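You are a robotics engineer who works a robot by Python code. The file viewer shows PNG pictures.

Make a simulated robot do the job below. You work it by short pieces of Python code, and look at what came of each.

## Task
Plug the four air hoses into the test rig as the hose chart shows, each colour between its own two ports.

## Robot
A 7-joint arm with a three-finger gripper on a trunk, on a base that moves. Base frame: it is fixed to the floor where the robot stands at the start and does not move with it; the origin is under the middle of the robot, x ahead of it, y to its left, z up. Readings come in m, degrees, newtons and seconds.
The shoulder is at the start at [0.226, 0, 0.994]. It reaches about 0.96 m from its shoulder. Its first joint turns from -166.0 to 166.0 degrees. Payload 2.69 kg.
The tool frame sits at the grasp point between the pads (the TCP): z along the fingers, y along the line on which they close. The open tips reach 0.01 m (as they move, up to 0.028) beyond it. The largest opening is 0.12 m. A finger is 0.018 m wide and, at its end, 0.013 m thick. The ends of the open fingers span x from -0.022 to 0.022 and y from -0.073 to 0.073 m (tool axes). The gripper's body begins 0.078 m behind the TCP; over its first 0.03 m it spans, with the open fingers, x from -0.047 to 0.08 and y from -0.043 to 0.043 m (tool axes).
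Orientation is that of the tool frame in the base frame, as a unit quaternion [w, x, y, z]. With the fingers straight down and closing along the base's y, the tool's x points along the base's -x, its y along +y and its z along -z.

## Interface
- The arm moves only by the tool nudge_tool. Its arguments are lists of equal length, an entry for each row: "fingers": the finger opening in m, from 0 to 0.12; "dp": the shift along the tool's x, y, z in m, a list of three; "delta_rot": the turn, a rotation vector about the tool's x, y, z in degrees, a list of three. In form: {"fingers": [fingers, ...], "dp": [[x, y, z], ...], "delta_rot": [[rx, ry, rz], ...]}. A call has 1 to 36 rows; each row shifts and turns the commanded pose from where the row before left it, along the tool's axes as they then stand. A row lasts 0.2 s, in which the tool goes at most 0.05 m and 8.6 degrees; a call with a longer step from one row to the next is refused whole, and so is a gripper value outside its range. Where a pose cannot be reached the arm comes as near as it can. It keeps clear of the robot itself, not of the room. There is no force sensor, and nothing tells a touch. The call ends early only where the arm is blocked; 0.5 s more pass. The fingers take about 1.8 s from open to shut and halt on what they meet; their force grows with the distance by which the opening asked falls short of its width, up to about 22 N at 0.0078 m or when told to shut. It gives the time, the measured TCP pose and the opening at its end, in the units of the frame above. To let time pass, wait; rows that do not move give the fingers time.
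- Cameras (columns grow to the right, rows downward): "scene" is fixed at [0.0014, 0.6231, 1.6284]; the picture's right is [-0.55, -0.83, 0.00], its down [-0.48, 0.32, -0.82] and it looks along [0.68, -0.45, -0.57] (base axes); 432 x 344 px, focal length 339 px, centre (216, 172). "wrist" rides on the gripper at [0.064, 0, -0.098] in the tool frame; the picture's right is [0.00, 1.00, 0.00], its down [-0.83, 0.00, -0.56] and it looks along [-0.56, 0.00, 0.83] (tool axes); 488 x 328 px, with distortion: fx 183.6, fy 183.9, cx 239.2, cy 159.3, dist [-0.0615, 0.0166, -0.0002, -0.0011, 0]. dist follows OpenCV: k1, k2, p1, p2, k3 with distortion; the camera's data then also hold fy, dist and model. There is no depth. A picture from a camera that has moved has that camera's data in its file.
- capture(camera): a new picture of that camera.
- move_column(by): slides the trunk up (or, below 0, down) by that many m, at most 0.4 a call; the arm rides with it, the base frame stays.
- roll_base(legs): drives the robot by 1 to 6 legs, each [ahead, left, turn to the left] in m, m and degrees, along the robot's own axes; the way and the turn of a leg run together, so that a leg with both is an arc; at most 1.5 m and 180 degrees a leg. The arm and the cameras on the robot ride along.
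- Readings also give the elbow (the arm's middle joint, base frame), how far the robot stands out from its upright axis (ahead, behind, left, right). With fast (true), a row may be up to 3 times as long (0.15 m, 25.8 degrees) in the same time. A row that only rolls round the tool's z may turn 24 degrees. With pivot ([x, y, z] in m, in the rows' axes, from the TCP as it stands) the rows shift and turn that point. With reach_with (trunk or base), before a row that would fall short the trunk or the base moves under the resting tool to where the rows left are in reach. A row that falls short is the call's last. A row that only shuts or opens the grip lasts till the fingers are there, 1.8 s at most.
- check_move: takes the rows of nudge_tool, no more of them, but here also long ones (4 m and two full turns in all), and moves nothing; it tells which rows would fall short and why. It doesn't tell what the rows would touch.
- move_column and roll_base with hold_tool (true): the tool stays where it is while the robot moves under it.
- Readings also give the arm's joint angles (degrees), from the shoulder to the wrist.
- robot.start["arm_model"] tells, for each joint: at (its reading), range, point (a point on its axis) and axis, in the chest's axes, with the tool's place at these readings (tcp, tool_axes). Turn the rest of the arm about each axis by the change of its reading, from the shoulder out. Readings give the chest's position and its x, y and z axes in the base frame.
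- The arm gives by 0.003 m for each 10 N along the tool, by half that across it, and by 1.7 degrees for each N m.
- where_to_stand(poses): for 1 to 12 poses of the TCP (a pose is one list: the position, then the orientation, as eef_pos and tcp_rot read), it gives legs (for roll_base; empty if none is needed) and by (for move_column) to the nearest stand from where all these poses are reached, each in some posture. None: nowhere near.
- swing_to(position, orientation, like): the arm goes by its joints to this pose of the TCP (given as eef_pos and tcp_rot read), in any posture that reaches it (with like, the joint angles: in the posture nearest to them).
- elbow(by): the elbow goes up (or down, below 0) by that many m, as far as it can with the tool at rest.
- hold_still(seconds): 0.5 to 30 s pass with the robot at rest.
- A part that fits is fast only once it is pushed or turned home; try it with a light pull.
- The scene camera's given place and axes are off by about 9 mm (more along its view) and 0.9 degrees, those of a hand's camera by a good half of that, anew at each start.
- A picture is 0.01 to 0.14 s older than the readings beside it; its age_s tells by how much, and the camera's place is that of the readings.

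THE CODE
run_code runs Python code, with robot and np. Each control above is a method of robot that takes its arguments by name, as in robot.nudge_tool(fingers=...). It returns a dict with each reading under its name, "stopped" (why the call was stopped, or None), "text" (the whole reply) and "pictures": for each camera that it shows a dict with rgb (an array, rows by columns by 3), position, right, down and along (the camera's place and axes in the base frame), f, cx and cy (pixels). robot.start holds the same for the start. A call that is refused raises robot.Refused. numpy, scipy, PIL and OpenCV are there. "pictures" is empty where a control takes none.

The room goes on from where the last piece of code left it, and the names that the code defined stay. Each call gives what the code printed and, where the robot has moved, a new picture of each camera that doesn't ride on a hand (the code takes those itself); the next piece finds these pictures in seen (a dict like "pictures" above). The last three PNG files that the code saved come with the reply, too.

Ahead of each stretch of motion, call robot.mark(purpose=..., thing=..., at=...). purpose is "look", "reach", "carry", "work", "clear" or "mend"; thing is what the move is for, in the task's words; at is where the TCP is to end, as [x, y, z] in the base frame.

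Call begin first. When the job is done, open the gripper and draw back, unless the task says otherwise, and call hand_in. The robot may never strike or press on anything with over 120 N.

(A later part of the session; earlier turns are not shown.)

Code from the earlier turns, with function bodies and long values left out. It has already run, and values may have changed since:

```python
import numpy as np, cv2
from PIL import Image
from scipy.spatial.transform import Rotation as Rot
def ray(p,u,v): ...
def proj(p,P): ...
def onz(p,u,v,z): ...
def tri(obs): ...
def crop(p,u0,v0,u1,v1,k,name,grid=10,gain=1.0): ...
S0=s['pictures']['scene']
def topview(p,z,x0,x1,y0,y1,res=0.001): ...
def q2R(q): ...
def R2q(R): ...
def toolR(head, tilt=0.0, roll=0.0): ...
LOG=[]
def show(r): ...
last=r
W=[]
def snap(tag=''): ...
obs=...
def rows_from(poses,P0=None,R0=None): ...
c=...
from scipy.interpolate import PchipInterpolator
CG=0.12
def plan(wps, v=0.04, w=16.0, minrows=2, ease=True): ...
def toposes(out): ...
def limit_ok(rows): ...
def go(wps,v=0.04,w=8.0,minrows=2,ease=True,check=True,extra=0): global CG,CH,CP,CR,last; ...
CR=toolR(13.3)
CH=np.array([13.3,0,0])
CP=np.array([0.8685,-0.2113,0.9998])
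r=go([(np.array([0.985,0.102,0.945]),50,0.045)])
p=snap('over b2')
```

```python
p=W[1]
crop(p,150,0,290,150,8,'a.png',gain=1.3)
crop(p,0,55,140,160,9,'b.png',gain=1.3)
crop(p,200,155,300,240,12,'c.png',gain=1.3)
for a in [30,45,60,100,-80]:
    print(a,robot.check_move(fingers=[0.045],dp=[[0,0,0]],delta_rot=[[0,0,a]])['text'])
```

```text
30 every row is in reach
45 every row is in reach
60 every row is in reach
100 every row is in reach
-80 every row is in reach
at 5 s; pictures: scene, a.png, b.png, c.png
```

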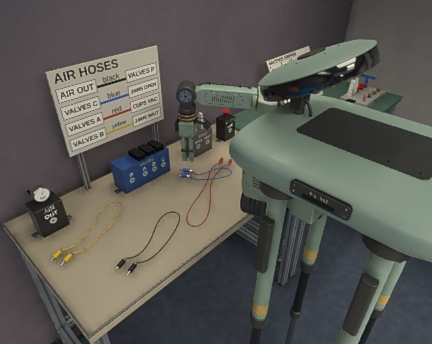

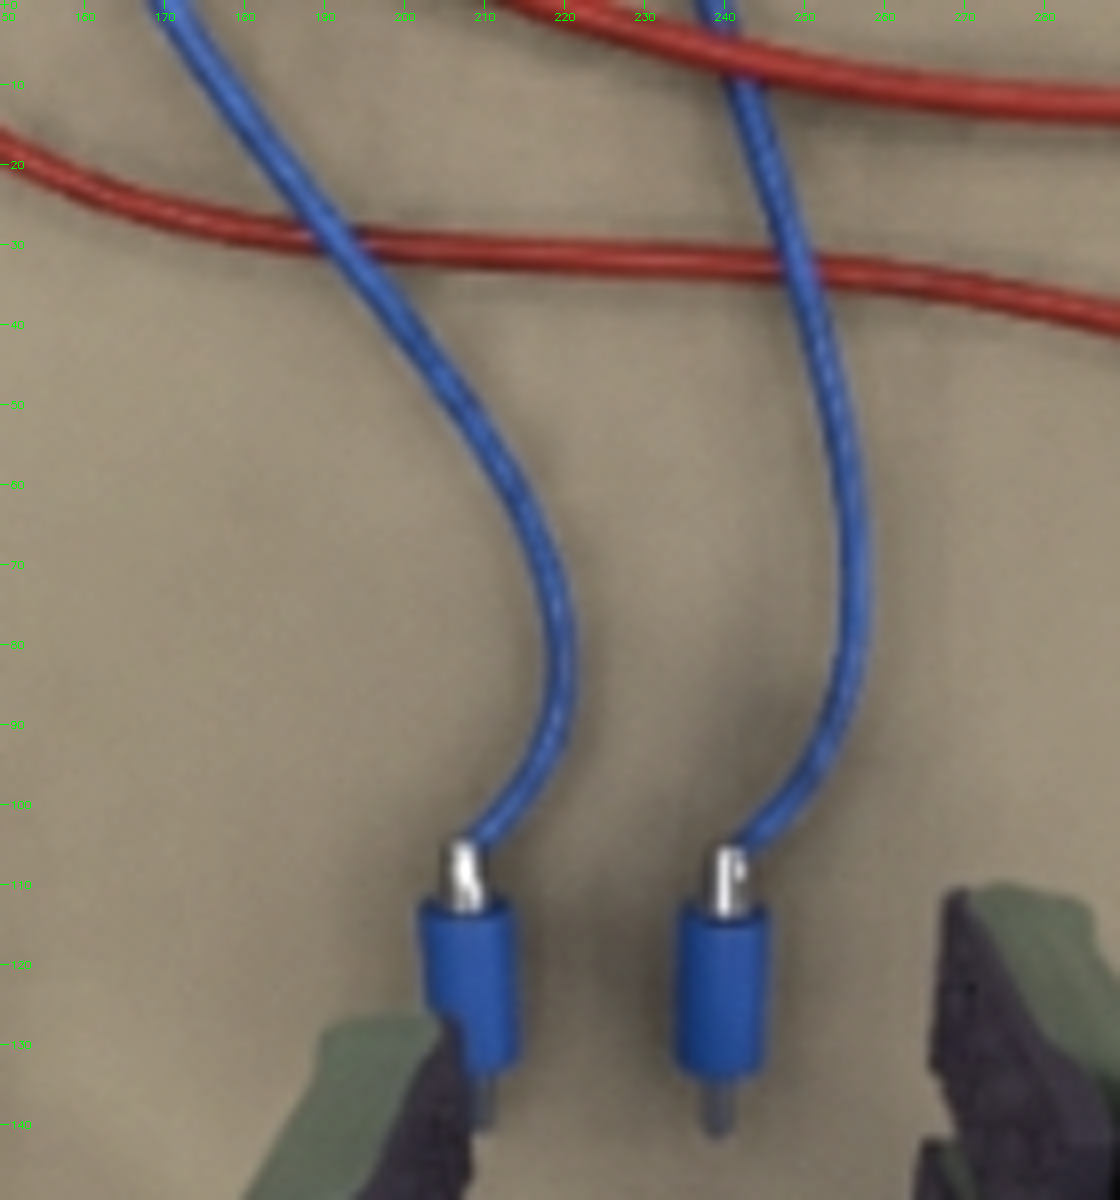

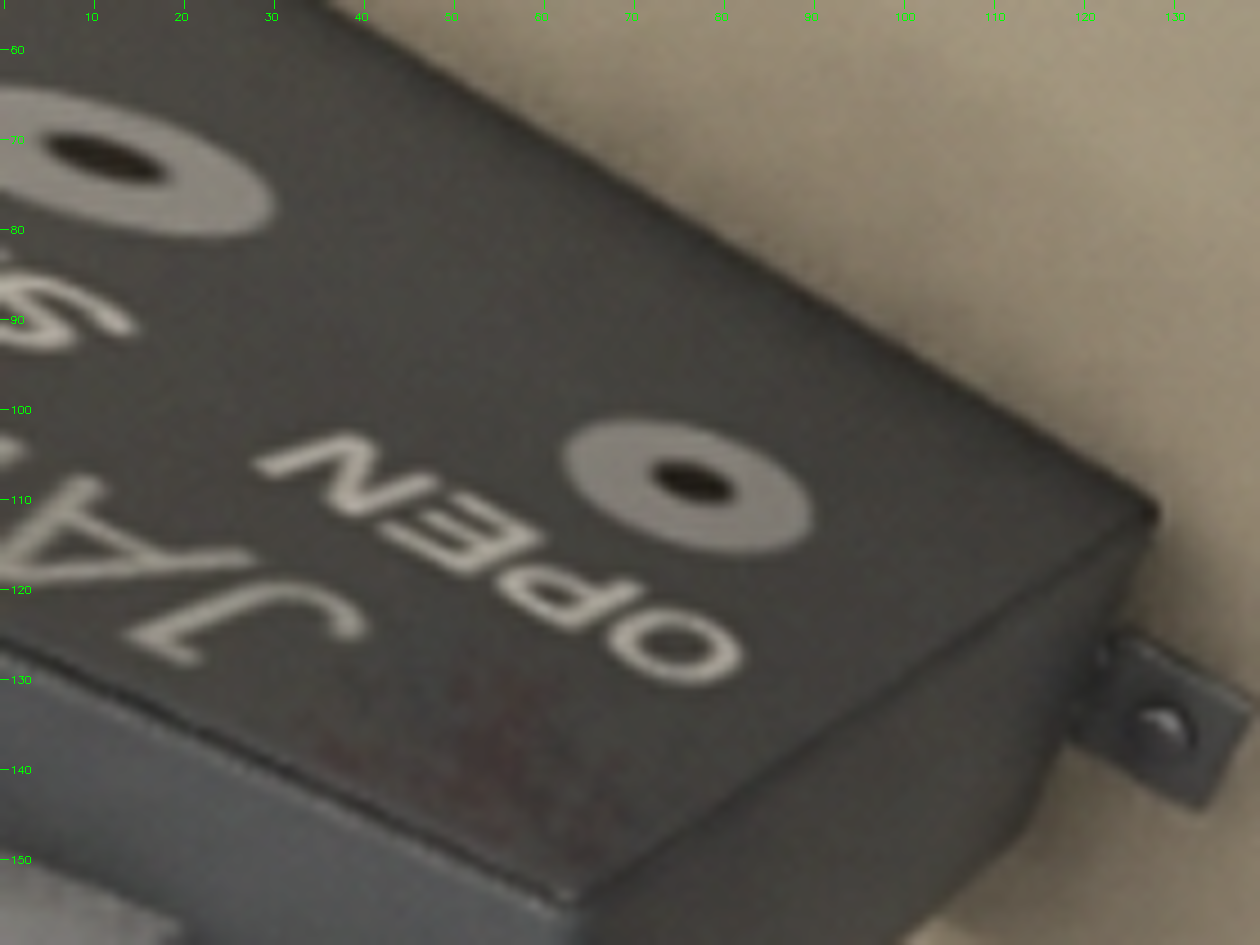

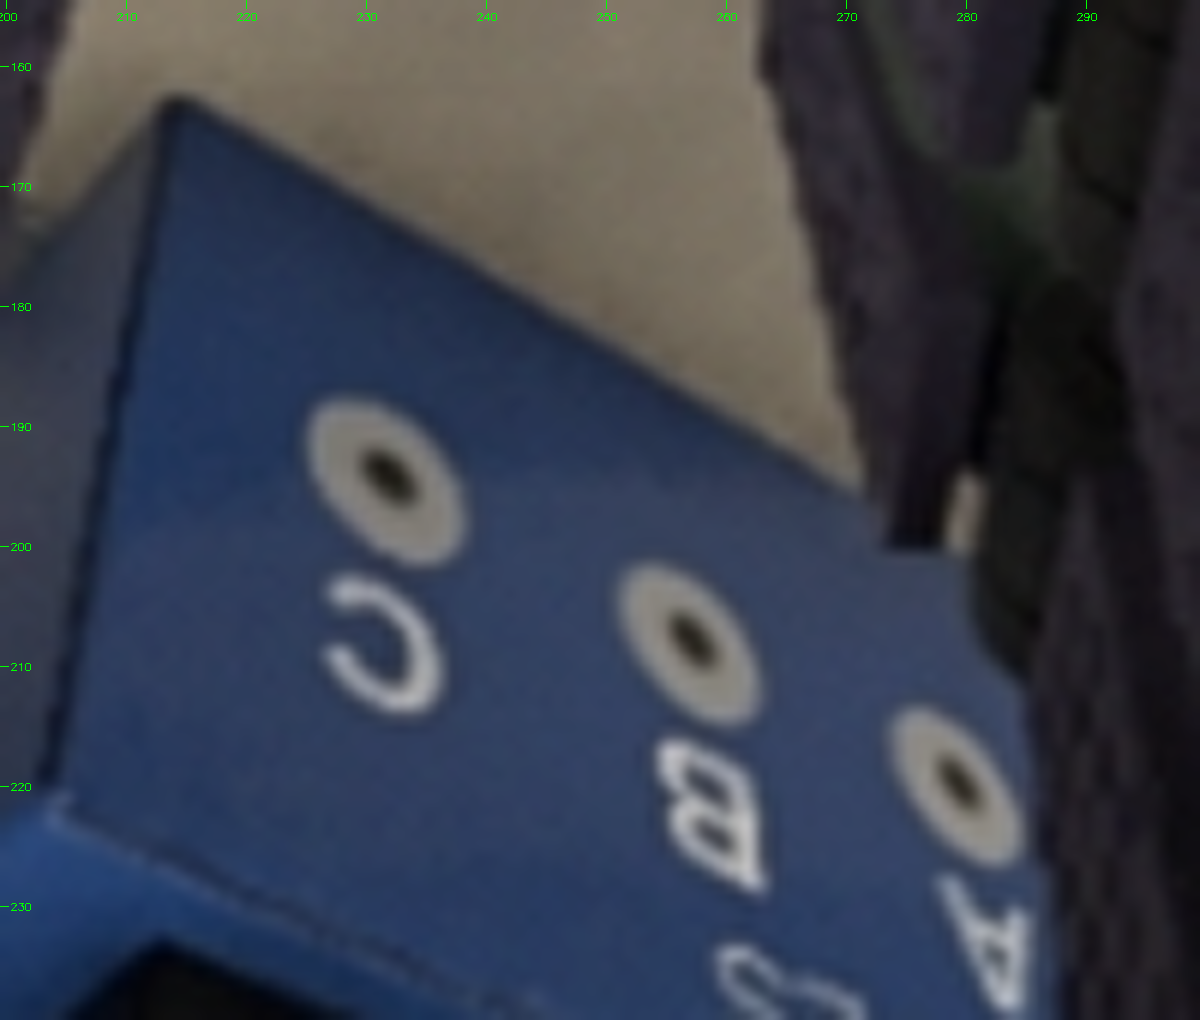

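```python
from scipy.optimize import least_squares
from scipy.ndimage import map_coordinates, gaussian_filter
HEAD=12.8
def axes(h=None):
    h=np.radians(HEAD if h is None else h);return np.array([np.cos(h),np.sin(h),0]),np.array([-np.sin(h),np.cos(h),0]),np.array([0,0,1.])
def fit_ring(p,uv,Pguess,rmax=0.0125,mask=None,verbose=True,Ro=0.010,Ri=0.0033,fixr=False):
    U,Wv,Z=axes()
    o,d=ray(p,*uv);t=((Pguess-o)@U)/(d@U);C=o+t*d
    # pixels near ring -> plane coords
    ang=np.linspace(0,2*np.pi,40);b=proj(p,C+rmax*(np.outer(np.cos(ang),Wv)+np.outer(np.sin(ang),Z)))
    u0,v0=np.maximum(np.floor(b.min(0)).astype(int),0);u1,v1=np.minimum(np.ceil(b.max(0)).astype(int),[p['rgb'].shape[1]-1,p['rgb'].shape[0]-1])
    uu,vv=np.meshgrid(np.arange(u0-3,u1+4),np.arange(v0-3,v1+4))
    ss=3;us,vs=np.meshgrid(u0-3+(np.arange(uu.shape[1]*ss)-1)/ss,v0-3+(np.arange(uu.shape[0]*ss)-1)/ss)
    if 'dist' in p:
        K=np.array([[p['f'],0,p['cx']],[0,p['fy'],p['cy']],[0,0,1]])
        xy=cv2.undistortPointsIter(np.c_[us.ravel(),vs.ravel()].reshape(-1,1,2).astype(float),K,np.array(p['dist']),None,None,(3,50,1e-9))[:,0]
    else: xy=np.c_[(us.ravel()-p['cx'])/p['f'],(vs.ravel()-p['cy'])/p['f']]
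    D=p['along']+xy[:,:1]*p['right']+xy[:,1:]*p['down'];X=o+D*(((C-o)@U)/(D@U))[:,None]-C
    a=(X@Wv).reshape(us.shape);bz=(X@Z).reshape(us.shape)
    H,Wd=p['rgb'].shape[:2]
    ok=(np.hypot(a,bz)[1::ss,1::ss]<rmax)&(uu>=0)&(vv>=0)&(uu<Wd)&(vv<H)&(bz[1::ss,1::ss]<0.0112)
    if mask is not None: ok&=mask(uu,vv)
    g=p['rgb'].astype(float)[np.clip(vv,0,H-1),np.clip(uu,0,Wd-1),:2].mean(2)
    def res(x):
        r=np.hypot(a-x[0]*1e-3,bz-x[1]*1e-3)*1e3
        ro,ri=(Ro*1e3,Ri*1e3) if fixr else x[2:4]
        s1=0.5*(1+np.tanh((ro-r)/0.2));s2=0.5*(1+np.tanh((ri-r)/0.2))
        A=[np.ones_like(g)[ok]]+[gaussian_filter(s_,0.75*ss)[1::ss,1::ss][ok] for s_ in (s1,s2)]
        A=np.array(A).T;c=np.linalg.lstsq(A,g[ok],rcond=None)[0]
        return A@c-g[ok]
    f=least_squares(res,[0,0,Ro*1e3,Ri*1e3],diff_step=None,x_scale=1,loss='soft_l1',f_scale=6)
    Cn=C+f.x[0]*1e-3*Wv+f.x[1]*1e-3*Z;uvn=proj(p,Cn)[0]
    if verbose: print('ring',np.round(uv,1),'->',uvn.round(2),'R',f.x[2:].round(2),'rms',np.sqrt(np.mean(res(f.x)**2)).round(1))
    return uvn
PORT={'VAC':np.array([1.1499,-0.2153,0.870]),'SHUT':np.array([1.1187,-0.0694,0.87]),'OPEN':np.array([1.1078,-0.0155,0.87]),'C':np.array([1.066,0.174,0.87]),'B':np.array([1.056,0.2181,0.87]),'A':np.array([1.0468,0.2615,0.87]),'P':np.array([1.0335,0.3192,0.87]),'AIR':np.array([0.966,0.617,0.87])}
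OBS=[] # (view, name, u, v, sigma)
for vi,l in {0:{'VAC':(205.7,232),'SHUT':(277.3,232.3),'OPEN':(303,232),'B':(408.7,230.3),'A':(427.5,230.2),'P':(453,230)},1:{'SHUT':(11.3,72.2),'OPEN':(76.5,108.3),'C':(231.7,194.3),'B':(257,208),'A':(279.3,220)},
  'S':{'AIR':(53,220),'P':(131.7,179.5),'A':(144.5,173),'B':(153.8,168.5),'C':(162.7,163.8),'OPEN':(197.8,145.8),'SHUT':(207,141.5),'VAC':(229.7,130)}}.items():
    for k,uv in l.items():
        u=fit_ring(S0 if vi=='S' else W[vi],uv,PORT[k]);OBS.append((vi,k,u[0],u[1],0.3))
for k in PORT:
    o=[(W[v],u,vv) for v,n,u,vv,_ in OBS if n==k and v!='S']
    if len(o)>1: print(k,*tri(o))
print(tri([(W[0],310,214.3),(W[1],128.3,111.3)]))
```

```text
ring [205.7 232. ] -> [205.71 232.04] R [11.13  3.54] rms 3.1
ring [277.3 232.3] -> [277.26 232.41] R [11.43  3.66] rms 3.7
ring [303 232] -> [303.16 232.26] R [11.51  3.41] rms 3.0
ring [408.7 230.3] -> [408.69 230.51] R [11.18  3.51] rms 3.9
ring [427.5 230.2] -> [427.45 230.27] R [11.11  3.52] rms 4.4
ring [453 230] -> [452.75 230.09] R [10.75  3.92] rms 4.6
ring [11.3 72.2] -> [11.2  72.38] R [10.91  3.69] rms 4.2
ring [ 76.5 108.3] -> [ 76.51 108.37] R [10.99  3.63] rms 3.4
ring [231.7 194.3] -> [231.93 194.55] R [11.19  3.75] rms 4.2
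ring [257 208] -> [257.16 208.07] R [11.03  3.68] rms 3.5
ring [279.3 220. ] -> [279.37 219.97] R [11.29  3.59] rms 3.7
ring [ 53 220] -> [ 53.02 219.99] R [13.06  5.5 ] rms 10.4
ring [131.7 179.5] -> [131.81 179.71] R [11.02  2.95] rms 8.3
ring [144.5 173. ] -> [144.78 173.14] R [12.13  2.22] rms 6.1
ring [153.8 168.5] -> [154.09 168.4 ] R [10.22  5.73] rms 9.2
ring [162.7 163.8] -> [162.98 163.89] R [11.93  3.52] rms 6.5
ring [197.8 145.8] -> [198.08 145.84] R [11.61  4.09] rms 6.6
ring [207.  141.5] -> [207.02 141.34] R [9.16 3.61] rms 7.8
ring [229.7 130. ] -> [229.7  129.75] R [10.29  4.  ] rms 12.5
SHUT [ 1.1239 -0.0662  0.8625] [np.float64(0.0003185207459976089), np.float64(0.00031852074599743714)]
OPEN [ 1.112  -0.0108  0.8618] [np.float64(0.0004900757725332494), np.float64(0.000490075772533122)]
B [1.0595 0.2295 0.8598] [np.float64(0.001330928528799918), np.float64(0.0013309285288000431)]
A [1.0488 0.2727 0.8606] [np.float64(0.001507796771889616), np.float64(0.001507796771889942)]
(array([1.1073, 0.0201, 0.8119]), [np.float64(0.00016442237574393716), np.float64(0.00016442237574415476)])
at 5 s; pictures: none, as the robot has not moved
```

```python
def gam(im,g=0.55): return (255*(im/255.)**g).astype(np.uint8)
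a=crop(gam(W[0]['rgb']),90,115,170,215,9,None);b=crop(gam(W[0]['rgb']),305,115,385,215,9,None)
Image.fromarray(np.hstack([a,b])).save('a.png')
a=crop(gam(W[1]['rgb']),160,105,220,205,10,None);b=crop(gam(W[1]['rgb']),250,105,310,205,10,None)
Image.fromarray(np.hstack([a,b])).save('b.png')
```

```text
at 5 s; pictures: a.png, b.png
```

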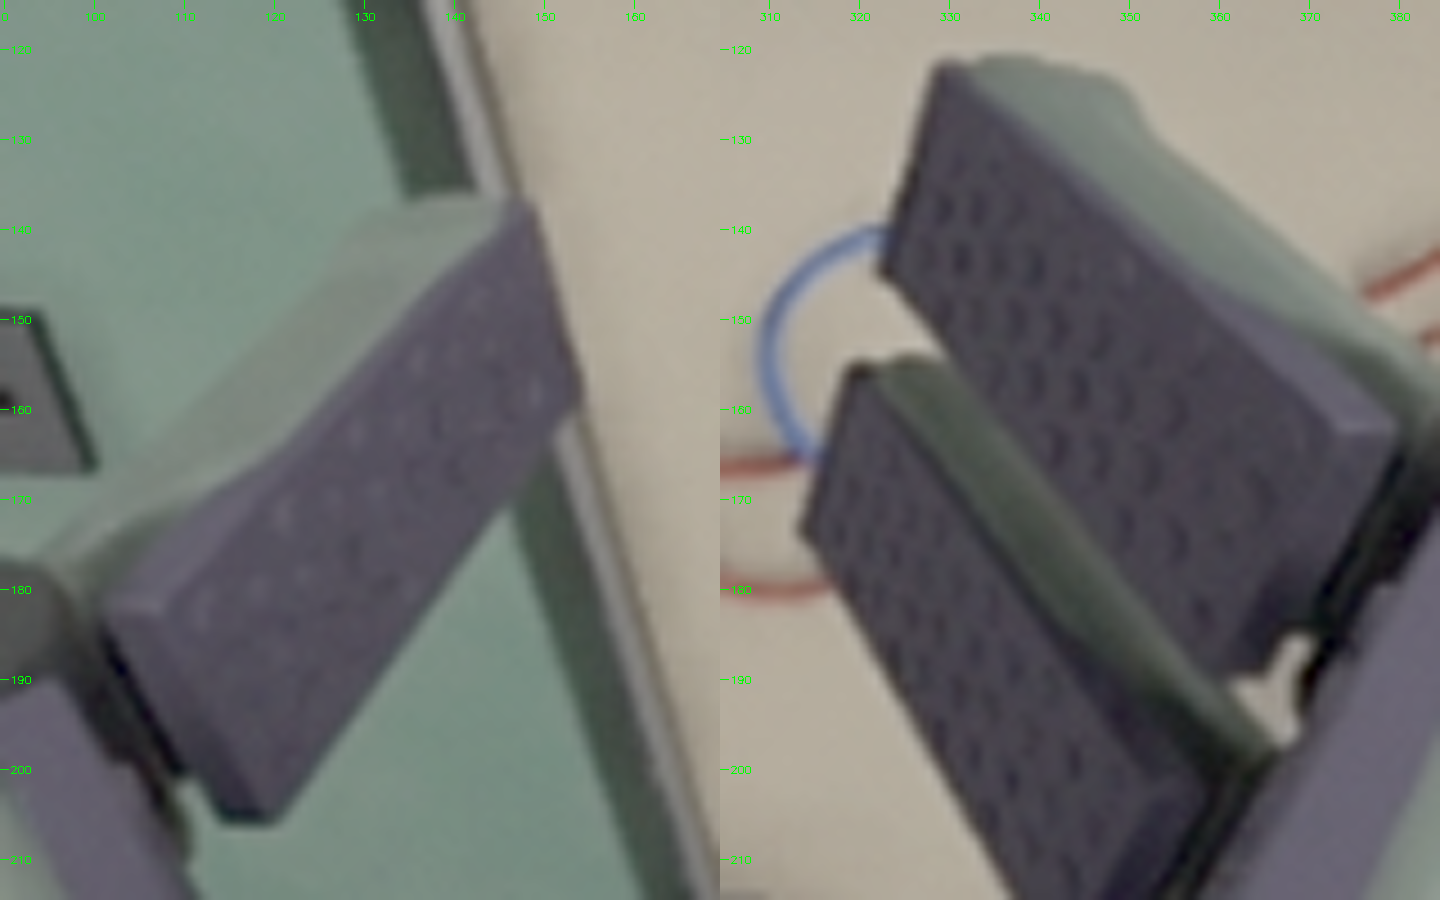

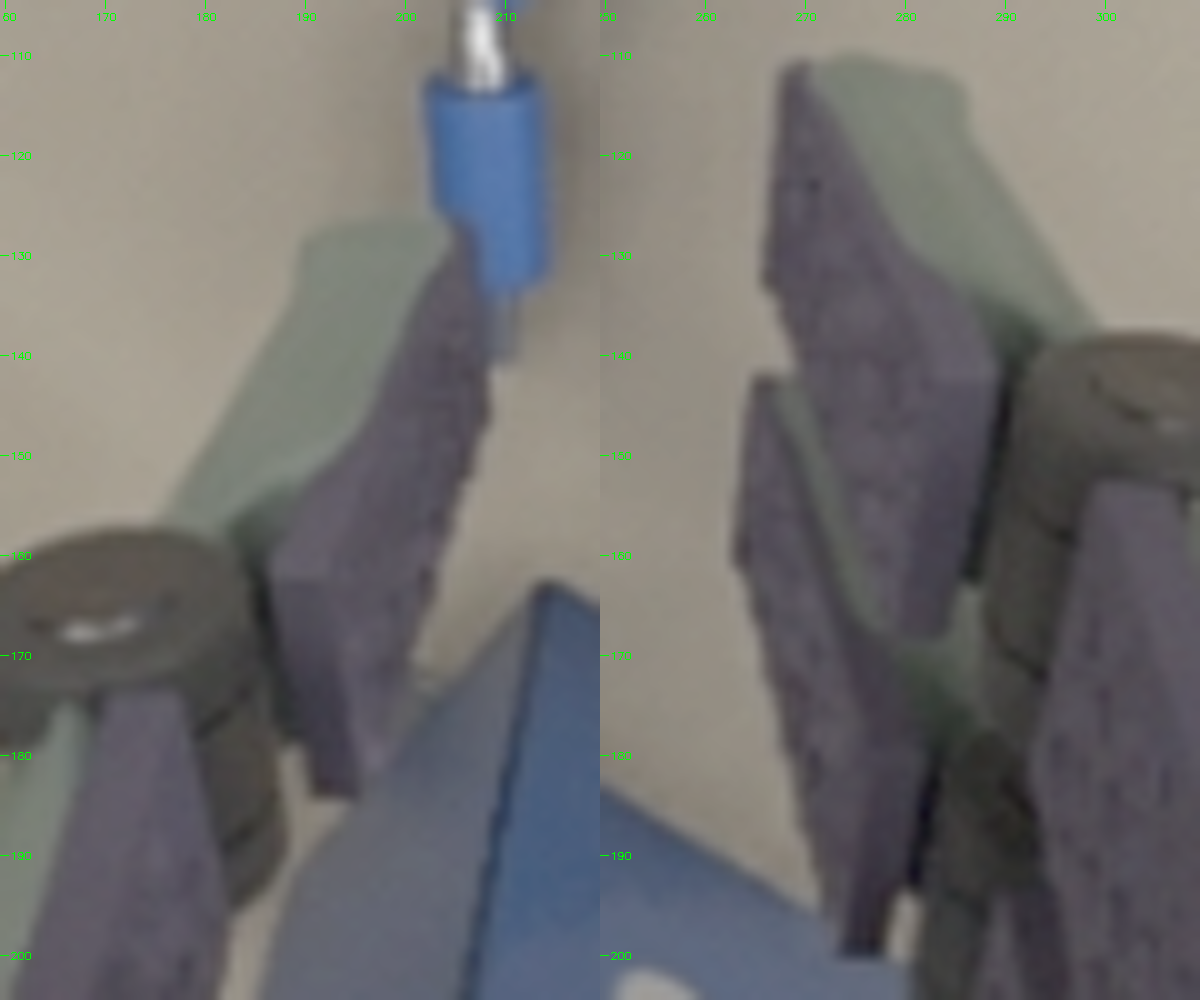

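```python
CAM0=np.array([0.064,0,-0.098]);sa,ca=0.5562,0.8310
RC0=np.array([[0,1,0],[-ca,0,-sa],[-sa,0,ca]]).T  # columns right, down, along in the tool frame
def camtool(h): return CAM0+h[:3]*1e-3, Rot.from_rotvec(h[3:6],degrees=True).as_matrix()@RC0
def mk(p,pos,Rc):
    q=dict(p);q['position']=pos;q['right'],q['down'],q['along']=Rc[:,0],Rc[:,1],Rc[:,2];return q
def toolpose_from_cam(p):
    Rw=np.c_[p['right'],p['down'],p['along']];u,_,vt=np.linalg.svd(Rw);Rw=u@vt
    R=Rw@RC0.T;return p['position']-R@CAM0,R
def toolpose(p):
    P1,R1=toolpose_from_cam(p)
    Rm=Rot.from_matrix([R1,p['R']]).mean().as_matrix()
    return (P1+p['tcp'])/2,Rm
for p in W: 
    P1,R1=toolpose_from_cam(p);print(P1,p['tcp'],Rot.from_matrix(R1@p['R'].T).as_rotvec(degrees=True))
FO=[(0,-1,0.009,148.8,137),(0,-1,-0.009,154.3,158.5),(0,1,0.022,328.3,121.5),(0,1,0.004,322,144.8),(0,1,-0.004,318.7,155),(0,1,-0.022,313,173.5),
(1,-1,0.009,206.8,127),(1,-1,-0.009,208.5,146),(1,1,0.022,267.5,110.8),(1,1,0.004,265.8,133),(1,1,-0.004,264.8,142.3),(1,1,-0.022,263,161)]
def fres(h,e):
    # e: tip z at view0, view1, edge shrink, gap offset
    c,Rc=camtool(h);q=mk(W[0],c,Rc);out=[]
    for vi,sg,x,u,v in FO:
        cen=0 if sg<0 else np.sign(x)*0.013
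        xx=x-np.sign(x-cen)*e[2]*1e-3
        out+=list((proj(q,[xx,sg*(W[vi]['gap']+e[3]*1e-3)/2,e[vi]*1e-3])[0]-[u,v])/0.5)
    return np.r_[out,(e[0]-10)/0.7,e[3]/1.0,e[2]/1.0]
f=least_squares(lambda x:np.r_[fres(x[:6],x[6:]),x[:3]/3.5,x[3:6]/0.4],np.r_[np.zeros(6),10,26,0,0])
print(f.x,f.fun.round(1));print(np.sqrt(np.diag(np.linalg.inv(f.jac.T@f.jac))))
```

```text
[ 0.87   -0.2111  1.0002] [ 0.8685 -0.2113  0.9998] [-0.015   0.0612  0.327 ]
[0.9862 0.1022 0.9452] [0.9869 0.1035 0.9451] [-0.0915 -0.0478  0.1215]
[ 2.1594  1.854  -3.6929  0.165  -0.0444 -0.5829 10.1477 27.8963  0.2907
  0.8729] [-0.7  0.4  0.6 -0.4  0.3 -0.4 -0.4 -0.3  0.2 -0.1  0.4  0.5  0.1 -0.3
  0.4  1.4  0.3  0.3 -0.5 -0.5 -0.4  0.4 -0.3 -1.   0.2  0.9  0.3  0.6
  0.5 -1.1  0.4 -0.1 -1.5]
[0.7429 0.9251 0.9854 0.3113 0.3622 0.1927 0.687  0.883  0.1272 0.4711]
at 5 s; pictures: none, as the robot has not moved
```

```python
OBS+= [(0,'jaw_bl',310,214.3,0.6),(1,'jaw_bl',128.3,111.3,0.6),('S','jaw_bl',193.5,157.2,0.6),(1,'val_br',214,162.3,0.6),('S','val_br',169.7,170.3,0.6),(0,'val_bl',446,213,0.6),('S','val_bl',126,193.2,0.6),
 (0,'jaw_br',260,214.5,0.6),('S','jaw_br',211.5,148,0.6),(1,'jaw_br',24,48,1.0),(0,'cup_bl',224,214.3,0.6),('S','cup_bl',224.5,141,0.6),
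 (0,'r1',293,182,0.5),('S','r1',220.8,159.5,0.5),(0,'r2',286.3,167.7,0.5),('S','r2',229.5,161,0.5),(1,'b2',239.7,122.8,0.5),('S','b2',183.5,175,0.5),(1,'b1',208.5,122.3,0.5),('S','b1',185.5,169.5,0.5),
 (1,'y1',432.5,248,0.7),('S','y1',56.5,254,0.5),(1,'y2',447,239,0.7),('S','y2',67,257.5,0.5)]
ZOFF={'jaw_bl':0,'jaw_br':0,'val_bl':0,'val_br':0,'cup_bl':0,'r1':0.007,'r2':0.007,'b1':0.007,'b2':0.007,'y1':0.007,'y2':0.007}
PT={k:v.copy() for k,v in PORT.items()}
SOL={'h':f.x[:6].copy(),'e':f.x[6:].copy(),'s':np.zeros(6),'zt':0.815,'hp':0.05,'dv':{},'head':12.8}
def wcam(vi,h=None,dv=None):
    p=W[vi];h=SOL['h'] if h is None else h
    dv=SOL['dv'].get(vi,np.zeros(6)) if dv is None else dv
    if 'TP' not in p: p['TP']=toolpose(p)
    P,R=p['TP'];P=P+dv[:3]*1e-3;R=Rot.from_rotvec(dv[3:],degrees=True).as_matrix()@R
    c,Rc=camtool(h);q=mk(p,P+R@c,R@Rc);q['P']=P;q['Rt']=R;return q
def scam(sv=None,p=None):
    sv=SOL['s'] if sv is None else sv
    Rw=np.c_[S0['right'],S0['down'],S0['along']]
    return mk(S0 if p is None else p,S0['position']+sv[:3]*1e-3,Rot.from_rotvec(sv[3:],degrees=True).as_matrix()@Rw)
EXTRA=[]
def bundle(verbose=True):
    global HEAD,ZT
    names=sorted({o[1] for o in OBS});views=sorted({o[0] for o in OBS if o[0]!='S'})
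    for n in names:
        if n not in PT:
            o=[o for o in OBS if o[1]==n][0];PT[n]=onz(scam() if o[0]=='S' else wcam(o[0]),o[2],o[3],SOL['zt']+ZOFF.get(n,0))
    x0=np.r_[SOL['h'],SOL['e'],SOL['s'],SOL['zt']*1e3,SOL['hp']*1e3,SOL['head'],np.ravel([SOL['dv'].get(v,np.zeros(6)) for v in views]),np.ravel([PT[n]*1e3 for n in names])]
    byv={v:[o for o in OBS if o[0]==v] for v in views+['S']}
    def un(x):
        dv={v:x[19+6*i:25+6*i] for i,v in enumerate(views)};b=19+6*len(views)
        return x[:6],x[6:10],x[10:16],x[16]*1e-3,x[17]*1e-3,x[18],dv,{n:x[b+3*i:b+3*i+3]*1e-3 for i,n in enumerate(names)}
    def res(x):
        h,e,sv,zt,hp,hd,dv,P=un(x);out=[]
        for v,l in byv.items():
            c=scam(sv) if v=='S' else wcam(v,h,dv[v])
            out.append(((proj(c,np.array([P[o[1]] for o in l]))-np.array([o[2:4] for o in l]))/np.array([[o[4]] for o in l])).ravel())
        out+=[fres(h,e),h[:3]/3.5,h[3:]/0.4,sv[:3]/7,sv[3:]/0.7]
        for v in views: out+=[dv[v][:3]/0.8,dv[v][3:]/0.12]
        out.append([(P[n][2]-zt-ZOFF[n])/0.0006 for n in names if n in ZOFF])
        out.append([(P[n][2]-zt-hp)/0.0002 for n in names if n in PORT])
        U=axes(hd)[0]
        out.append([(P[a]-P[b])@U/0.0002 for a,b in [('P','A'),('A','B'),('B','C'),('OPEN','SHUT')]])
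        out.append([(P[a]-P[b])@U/0.002 for a,b in [('AIR','P'),('C','OPEN'),('SHUT','VAC')]])
        return np.concatenate([np.ravel(o) for o in out])
    f=least_squares(res,x0,loss='soft_l1',f_scale=2.0)
    h,e,sv,zt,hp,hd,dv,P=un(f.x);SOL.update(h=h,e=e,s=sv,zt=zt,hp=hp,head=hd);SOL['dv'].update(dv);PT.update(P);HEAD=hd;ZT=zt
    for k in PORT: PORT[k]=P[k]
    sd=np.sqrt(np.diag(np.linalg.inv(f.jac.T@f.jac)))
    if verbose:
        print('h',h,'sd',sd[:6].round(2));print('e',e,'s',sv);print('zt %.4f +-%.1f hp %.4f head %.2f'%(zt,sd[16],hp,hd),'cost',2*f.cost,len(f.fun)-len(f.x))
        U,Wv,_=axes()
        for k in PORT: print(' ',k,P[k],'u,w',round(P[k]@U,4),round(P[k]@Wv,4))
        for v in views[-6:]: print('  dv',v,dv[v].round(2))
    return f
fb=bundle()
for k in ZOFF: print(k,PT[k])
c=wcam(1)
for nm,uv in {'tipend':(239,141.3),'bodyfront':(239.2,133.3),'bodyrear':(239.9,112.7),'ferrule end':(241,105.3),'L':(234,123),'R':(245.3,123)}.items(): print(nm,onz(c,*uv,ZT+0.007))
for nm,o in {'valtop':[(c,203.8,222),(scam(),168,147.7)],'jawtop':[(c,63,154),(scam(),192,135.5)],'sol':[(c,213,233),(scam(),157,150.5)]}.items(): print(nm,*tri(o))
```

```text
h [ 2.4527  1.4884 -3.5337  0.0167 -0.1896 -0.5996] sd [0.55 0.4  0.93 0.13 0.22 0.13]
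e [10.1155 27.7781  0.2756  0.8489] s [-6.7377  2.5668 -1.202  -0.1473  0.1479  0.4245]
zt 0.8203 +-1.6 hp 0.0481 head 13.30 cost 21.697092171575264 75
  VAC [ 1.1548 -0.2108  0.8684] u,w 1.0753 -0.4708
  SHUT [ 1.1197 -0.0627  0.8684] u,w 1.0752 -0.3187
  OPEN [ 1.1068 -0.0081  0.8684] u,w 1.0752 -0.2626
  C [1.0618 0.1829 0.8684] u,w 1.0754 -0.0663
  B [1.0515 0.2263 0.8684] u,w 1.0754 -0.0217
  A [1.0413 0.2698 0.8684] u,w 1.0754 0.023
  P [1.0276 0.3278 0.8683] u,w 1.0754 0.0826
  AIR [0.9573 0.624  0.8684] u,w 1.0752 0.387
  dv 0 [ 0.25  0.24  0.22  0.06 -0.03  0.01]
  dv 1 [-0.16 -0.28 -0.2  -0.03  0.01 -0.04]
jaw_bl [1.1016 0.0221 0.8203]
jaw_br [ 1.1282 -0.0929  0.8201]
val_bl [1.0212 0.3601 0.8202]
val_br [1.0713 0.1505 0.8202]
cup_bl [ 1.1472 -0.1761  0.8203]
r1 [ 1.011  -0.0638  0.8274]
r2 [ 0.9814 -0.0901  0.8273]
b1 [1.0301 0.0981 0.8273]
b2 [0.9999 0.1239 0.8273]
y1 [0.8449 0.6472 0.8273]
y2 [0.8138 0.624  0.8274]
tipend [1.0174 0.1438 0.8273]
bodyfront [1.0097 0.1348 0.8273]
bodyrear [0.9913 0.1137 0.8273]
ferrule end [0.9844 0.1074 0.8273]
L [1.0056 0.1194 0.8273]
R [0.9945 0.1285 0.8273]
valtop [1.0694 0.1504 0.9289] [np.float64(0.0005316858812332368), np.float64(0.0005316858812334126)]
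jawtop [1.0985 0.0225 0.9306] [np.float64(0.002441171916250056), np.float64(0.002441171916249976)]
sol [1.0953 0.1871 0.913 ] [np.float64(0.0021275781831938565), np.float64(0.002127578183193777)]
at 5 s; pictures: none, as the robot has not moved
```

```python
c_,Rc_=camtool(SOL['h']);TC=mk(W[0],c_,Rc_)
for L,Rr in [((169.5,166),(305,145.5)),((76.5,189.5),(404,169.5))]:
    g=least_squares(lambda x:np.r_[proj(TC,[x[0],-x[1],x[2]])[0]-L,proj(TC,[x[0]+0.013,x[1],x[2]])[0]-Rr],[0.01,0.04,-0.02]);print('knuckle',g.x,g.fun)
a=crop(gam(W[1]['rgb']),140,130,240,260,7,None);b=crop(gam(W[1]['rgb']),250,130,360,260,7,None)
Image.fromarray(np.hstack([a,b])).save('b.png')
def colmask(rgb,col):
    r,g,b=[rgb[...,i].astype(float) for i in range(3)];s=r+g+b+1
    if col=='blue': return (b-r)/s
    if col=='red': return (r-g)/s
    if col=='yellow': return (r+g-2*b)/s
    if col=='black': return -s/765
def cylpts(C,d,r,a,b,n=24):
    e1=np.cross(d,[0,0,1.]);e1/=np.linalg.norm(e1);e2=np.cross(d,e1);t=np.linspace(0,2*np.pi,n,endpoint=False)
    ring=r*(np.outer(np.cos(t),e1)+np.outer(np.sin(t),e2))
    return np.vstack([C+a*d+ring,C+b*d+ring])
def hd2(h,pitch=0): 
    h=np.radians(h);q=np.radians(pitch);return np.array([np.cos(h)*np.cos(q),np.sin(h)*np.cos(q),np.sin(q)])
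PL=dict(L=0.026,r=0.007,tip=0.013,rt=0.0028,fer=0.010,rf=0.003)
def draw_plug(cam,F,d,box,k=12,name=None,g=0.7,pts=()):
    # F: centre of the body's front face
    u0,v0,u1,v1=box;im=crop(gam(cam['rgb'],g),u0,v0,u1,v1,k,None)
    for r,a,b in [(PL['r'],-PL['L'],0),(PL['rt'],0,PL['tip']),(PL['rf'],-PL['L']-PL['fer'],-PL['L'])]:
        uv=(proj(cam,cylpts(F,d,r,a,b))-[u0,v0]+0.5)*k
        cv2.polylines(im,[cv2.convexHull(np.round(uv*16).astype(np.int32))],True,(255,0,255),1,cv2.LINE_AA,4)
    for P in pts:
        uv=(proj(cam,P)[0]-[u0,v0]+0.5)*k;cv2.drawMarker(im,(int(uv[0]),int(uv[1])),(0,255,0),cv2.MARKER_CROSS,14,1)
    if name: Image.fromarray(im).save(name)
    return im
def sdf(poly,uu,vv):
    h=poly[cv2.convexHull(poly.astype(np.float32),returnPoints=False)[:,0]]
    e=np.roll(h,-1,0)-h;n=np.c_[e[:,1],-e[:,0]];n/=np.linalg.norm(n,axis=1)[:,None]+1e-12
    if ((h.mean(0)-h[0])@n[0])>0:n=-n
    return ((uu[...,None]-h[:,0])*n[:,0]+(vv[...,None]-h[:,1])*n[:,1]).max(-1)
def fit_plug(cam,F,head,col,free=False,mask=None,verbose=True):
    for it in range(2):
        d=hd2(head);b=proj(cam,cylpts(F,d,PL['r'],-PL['L'],0))
        u0,v0=np.maximum(b.min(0).astype(int)-5,0);u1,v1=np.minimum(b.max(0).astype(int)+6,[487,327])
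        uu,vv=np.meshgrid(np.arange(u0,u1),np.arange(v0,v1));rgb=cam['rgb'][vv,uu].astype(float)
        r_,g_,b_=rgb[...,0],rgb[...,1],rgb[...,2]
        m={'blue':b_-r_,'red':r_-g_,'yellow':(r_+g_)/2-b_,'black':-(r_+g_+b_)/3}[col]
        s0=sdf(b,uu,vv);ok=(s0<4)&(sdf(proj(cam,cylpts(F,d,PL['rf'],-PL['L']-0.02,-PL['L'])),uu,vv)>1.5)
        if col=='black': ok&=sdf(proj(cam,cylpts(F,d,PL['rt'],0.004,0.02)),uu,vv)>0.5
        if mask is not None: ok&=mask(uu,vv)
        bg=np.median(m[ok&(s0>1.5)]);fg=np.percentile(m[ok&(s0<-1)],25);mm=np.clip((m-bg)/(fg-bg),0,1)
        def res(x):
            L,r=(x[3]*1e-3,x[4]*1e-3) if free else (PL['L'],PL['r'])
            s=sdf(proj(cam,cylpts(F+np.r_[x[:2],0]*1e-3,hd2(x[2]),r,-L,0)),uu,vv)
            return (0.5*(1-np.tanh(s/0.9))-mm)[ok]
        g=least_squares(res,[0,0,head,PL['L']*1e3,PL['r']*1e3] if free else [0,0,head],diff_step=1e-3 if False else None,loss='soft_l1',f_scale=0.2)
        F=F+np.r_[g.x[:2],0]*1e-3;head=g.x[2]
    if verbose: print('plug F',F,'head %.1f'%head,g.x[3:],'rms %.2f'%np.sqrt(np.mean(g.fun**2)))
    return F,head
F,hh=fit_plug(wcam(1),np.array([1.009,0.134,ZT+0.007]),48.5,'blue',free=True)
draw_plug(wcam(1),F,hd2(hh),(215,95,265,150),16,'a.png');
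```

```text
knuckle [ 0.0101  0.034  -0.0247] [ 0.4933  0.0158  0.4613 -0.0089]
knuckle [ 0.0081  0.0734 -0.0411] [ 0.5797 -0.2096  0.544   0.1994]
plug F [1.0083 0.1339 0.8273] head 49.2 [23.7915  7.1988] rms 0.07
at 5 s; pictures: b.png, a.png
```

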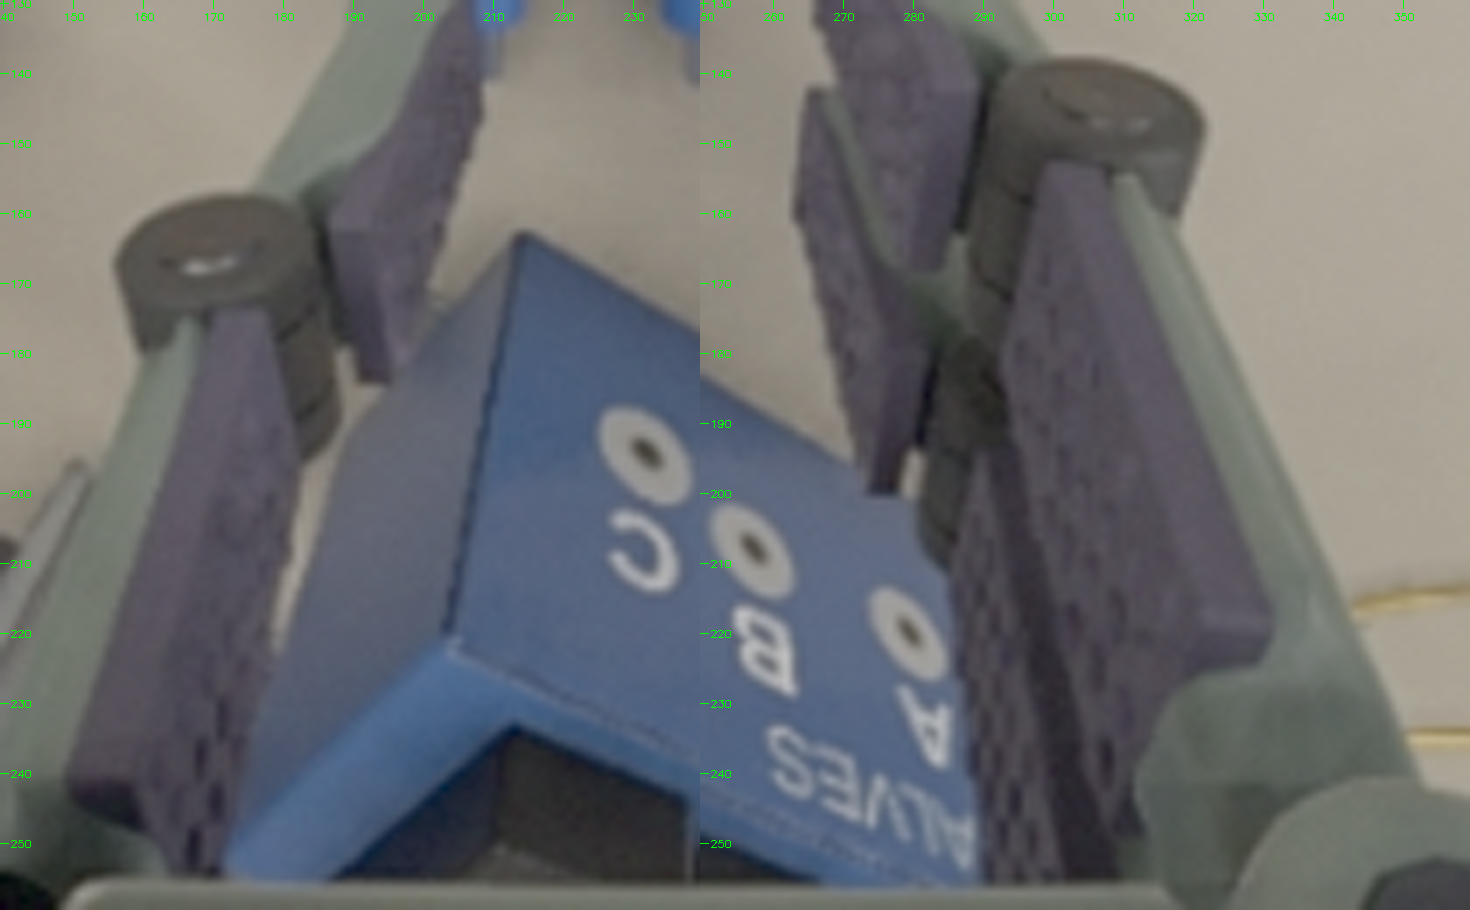

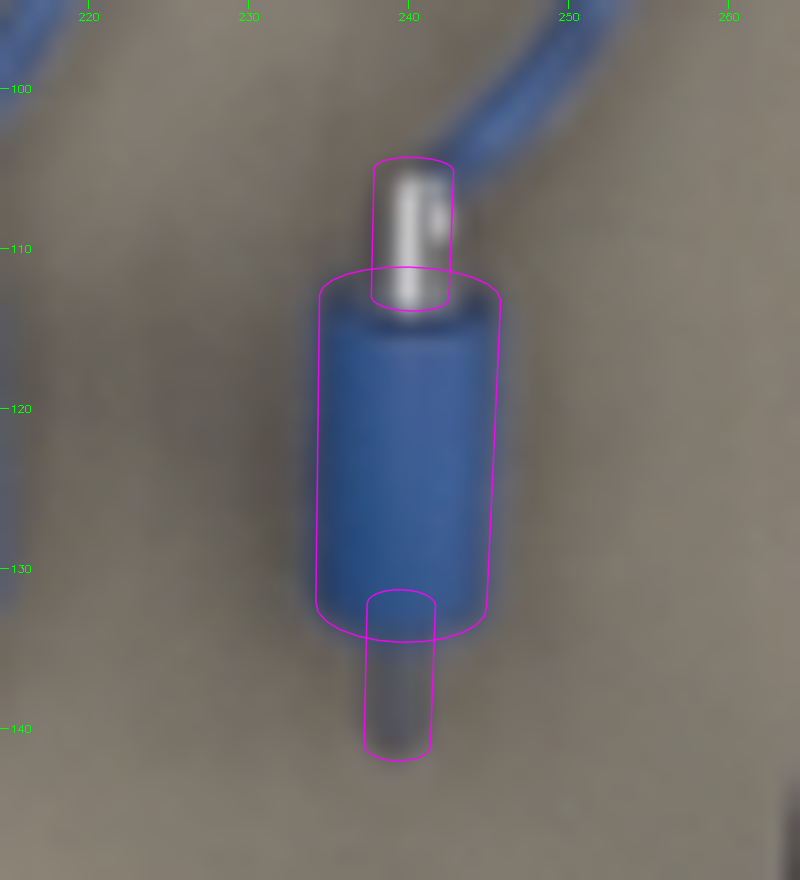

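```python
PL.update(L=0.025,fer=0.009)
FRONT=0.0242
def offs(vi):  # true tool pose of that view minus the commanded one
    c=wcam(vi);return c['P']-W[vi]['CP'],Rot.from_matrix(c['Rt']@W[vi]['CR'].T).as_rotvec(degrees=True)
print(offs(1))
o,a=offs(1)
T=F-FRONT*hd2(hh)-o;T[2]=0.876
r=go([(T,hh-a[2],0.033)],v=0.03)
p=snap('above b2')
c=wcam(2);print(offs(2))
F2,h2=fit_plug(c,F,hh,'blue',free=True)
draw_plug(c,F2,hd2(h2),(200,95,280,175),12,'a.png')
crop(p,0,0,488,328,3,'w.png',grid=20,gain=1.2);
```

```text
(array([ 0.0014,  0.0006, -0.0001]), array([-0.0668,  0.2413,  0.0738]))
t 7.1 pos [0.9922, 0.1154, 0.8769] rot [-0.001, -0.415, 0.91, 0.0] gap 0.0327 stopped None
  q [70.4, 107.5, -82.6, 115.1, 108.9, -89.2, 10.0] elbow [0.7789, -0.1766, 1.1049] base [0.3463, 0.0393, 13.5] chest [0.4675, 0.0696, 0.9939]
  rows 4 meas-cmd mm [1.0719 0.3981 0.9   ] deg [-0.0476  0.1042 -0.1008]
snap 2 above b2
(array([0.0016, 0.0003, 0.0011]), array([-0.0324,  0.0662,  0.0845]))
plug F [1.008  0.1354 0.8273] head 49.9 [23.7534  7.4067] rms 0.08
at 7 s; pictures: scene, a.png, w.png
```

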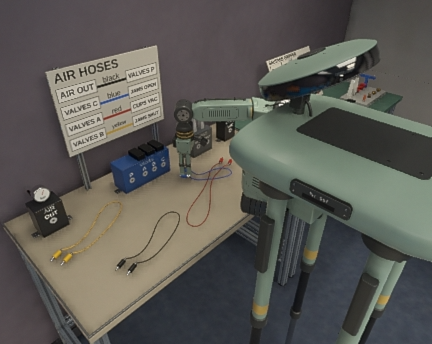

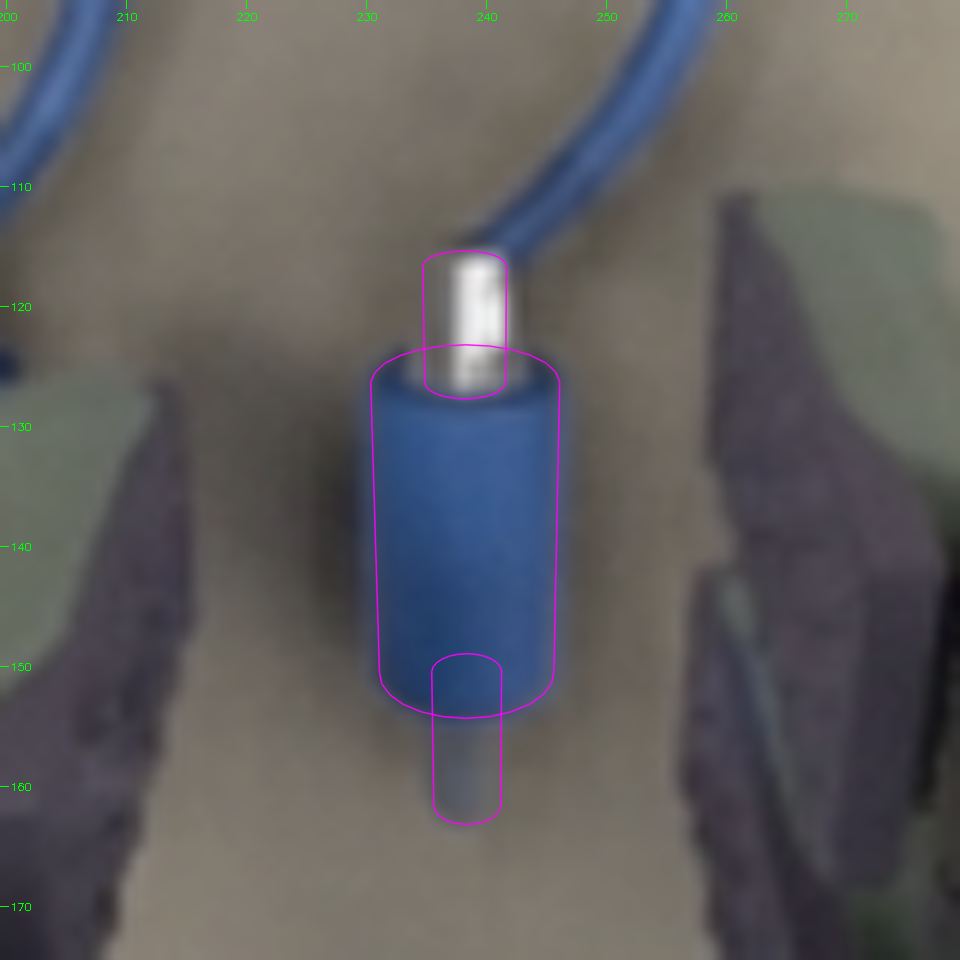

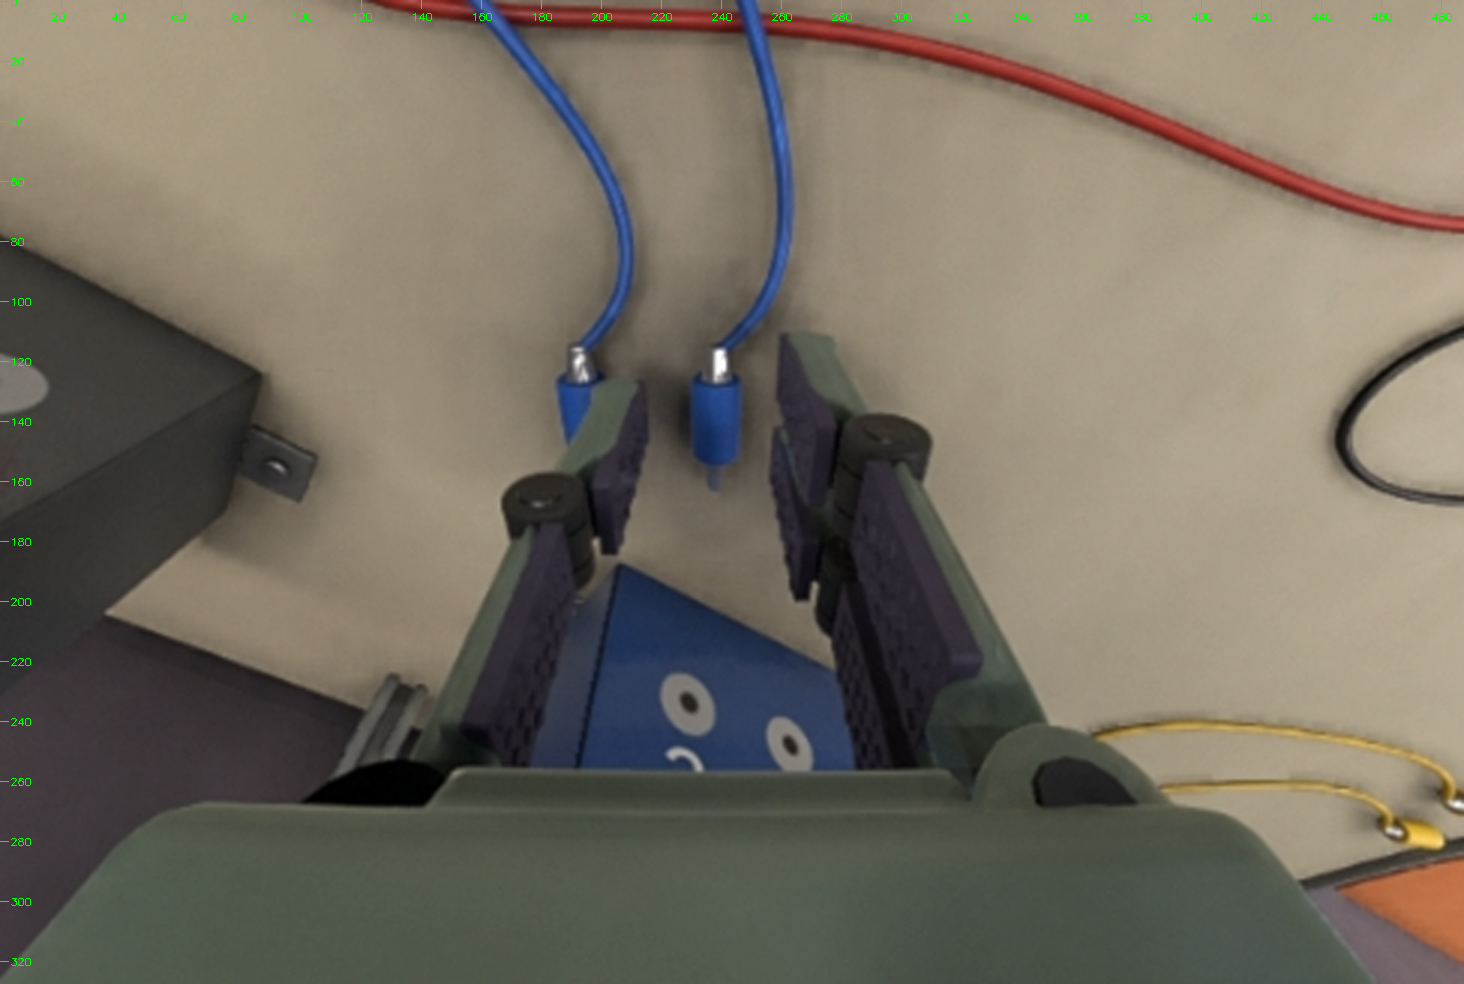

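```python
def addring(vi,k,uv=None,sig=0.25,**kw):
    c=wcam(vi);uv=proj(c,PORT[k])[0] if uv is None else uv
    u=fit_ring(c,uv,PORT[k],Ro=0.011,Ri=0.0035,rmax=0.0138,**kw)
    OBS[:]=[o for o in OBS if not(o[0]==vi and o[1]==k)];OBS.append((vi,k,u[0],u[1],sig));return u
addring(2,'C');addring(2,'B',mask=lambda u,v:v<253)
ZOFF['b2F']=0.007
OBS+=[(2,'val_br',206.2,187.3,0.6),(2,'jaw_bl',86.7,124,0.6),(2,'bolt',91.7,155,0.6),(1,'bolt',128.7,135.5,0.6),(2,'y1',473,277.7,0.8)]
Fa,_=fit_plug(wcam(1),F,hh,'blue');Fb,_=fit_plug(wcam(2),F2,h2,'blue')
OBS+=[(1,'b2F',*proj(wcam(1),Fa)[0],0.3),(2,'b2F',*proj(wcam(2),Fb)[0],0.3)]
fb=bundle()
print(offs(2));F2,h2=fit_plug(wcam(2),F2,h2,'blue',free=True);F2,h2=fit_plug(wcam(2),F2,h2,'blue')
c=wcam(2);print('tool frame',c['Rt'].T@(F2-c['P']))
```

```text
ring [227.9 232.5] -> [229.08 233.87] R [11.04  3.67] rms 2.7
ring [261.7 246.9] -> [262.9  248.02] R [10.93  3.63] rms 3.2
plug F [1.0085 0.1341 0.8273] head 49.2 [] rms 0.07
plug F [1.0081 0.1359 0.8273] head 50.3 [] rms 0.10
h [ 2.4718  1.3676 -3.5317 -0.0157 -0.1965 -0.6353] sd [0.52 0.38 0.92 0.12 0.2  0.13]
e [10.123  27.7874  0.2738  0.8566] s [-7.8295  3.3188 -0.526  -0.1454  0.1404  0.4332]
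zt 0.8206 +-1.4 hp 0.0481 head 13.33 cost 24.829354487135454 88
  VAC [ 1.1545 -0.2102  0.8687] u,w 1.075 -0.4707
  SHUT [ 1.1195 -0.0622  0.8687] u,w 1.075 -0.3186
  OPEN [ 1.1066 -0.0076  0.8687] u,w 1.075 -0.2625
  C [1.0616 0.1836 0.8687] u,w 1.0753 -0.0661
  B [1.0513 0.227  0.8687] u,w 1.0753 -0.0214
  A [1.041  0.2705 0.8687] u,w 1.0753 0.0232
  P [1.0272 0.3286 0.8687] u,w 1.0753 0.083
  AIR [0.9568 0.6249 0.8687] u,w 1.0751 0.3876
  dv 0 [ 0.23  0.46  0.31  0.06 -0.04  0.02]
  dv 1 [-0.46  0.19  0.21 -0.03 -0.   -0.06]
  dv 2 [ 0.31 -0.74 -0.54 -0.01  0.01  0.01]
(array([ 0.0019, -0.0005,  0.0006]), array([-0.0429,  0.0767,  0.096 ]))
plug F [1.008  0.1345 0.8273] head 49.9 [23.6747  7.3868] rms 0.08
plug F [1.0082 0.135  0.8273] head 50.3 [] rms 0.10
tool frame [-0.0255  0.0018  0.0493]
at 7 s; pictures: none, as the robot has not moved
```

```python
def grip(g):
    global CG,last
    r=robot.nudge_tool(fingers=[g],dp=[[0,0,0]],delta_rot=[[0,0,0]]);last=r;CG=g;show(r);return r
T=CP+CR@np.array([-0.0012,0.0014,0.0268])
r=go([(T,CH[0]+0.6,0.028)],v=0.02)
r=grip(0.0)
p=snap('b2 gripped')
crop(gam(p['rgb'],0.7),190,100,290,200,10,'a.png');
```

```text
t 8.3 pos [0.9921, 0.1167, 0.8491] rot [-0.002, -0.419, 0.908, -0.001] gap 0.0317 stopped None
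  q [69.9, 106.1, -85.7, 116.3, 106.3, -86.9, 10.3] elbow [0.7812, -0.1788, 1.0972] base [0.3463, 0.0393, 13.5] chest [0.4657, 0.0699, 0.9939]
  rows 3 meas-cmd mm [ 1.2454 -0.1255 -0.1   ] deg [-0.2003  0.1598 -0.1887]
t 9.1 pos [0.9919, 0.1167, 0.8492] rot [-0.002, -0.419, 0.908, -0.001] gap 0.0147 stopped None
  q [69.9, 106.1, -85.7, 116.4, 106.3, -86.9, 10.3] elbow [0.7812, -0.1788, 1.0972] base [0.3463, 0.0393, 13.5] chest [0.4656, 0.0699, 0.9939]
snap 3 b2 gripped
at 9 s; pictures: scene, a.png
```

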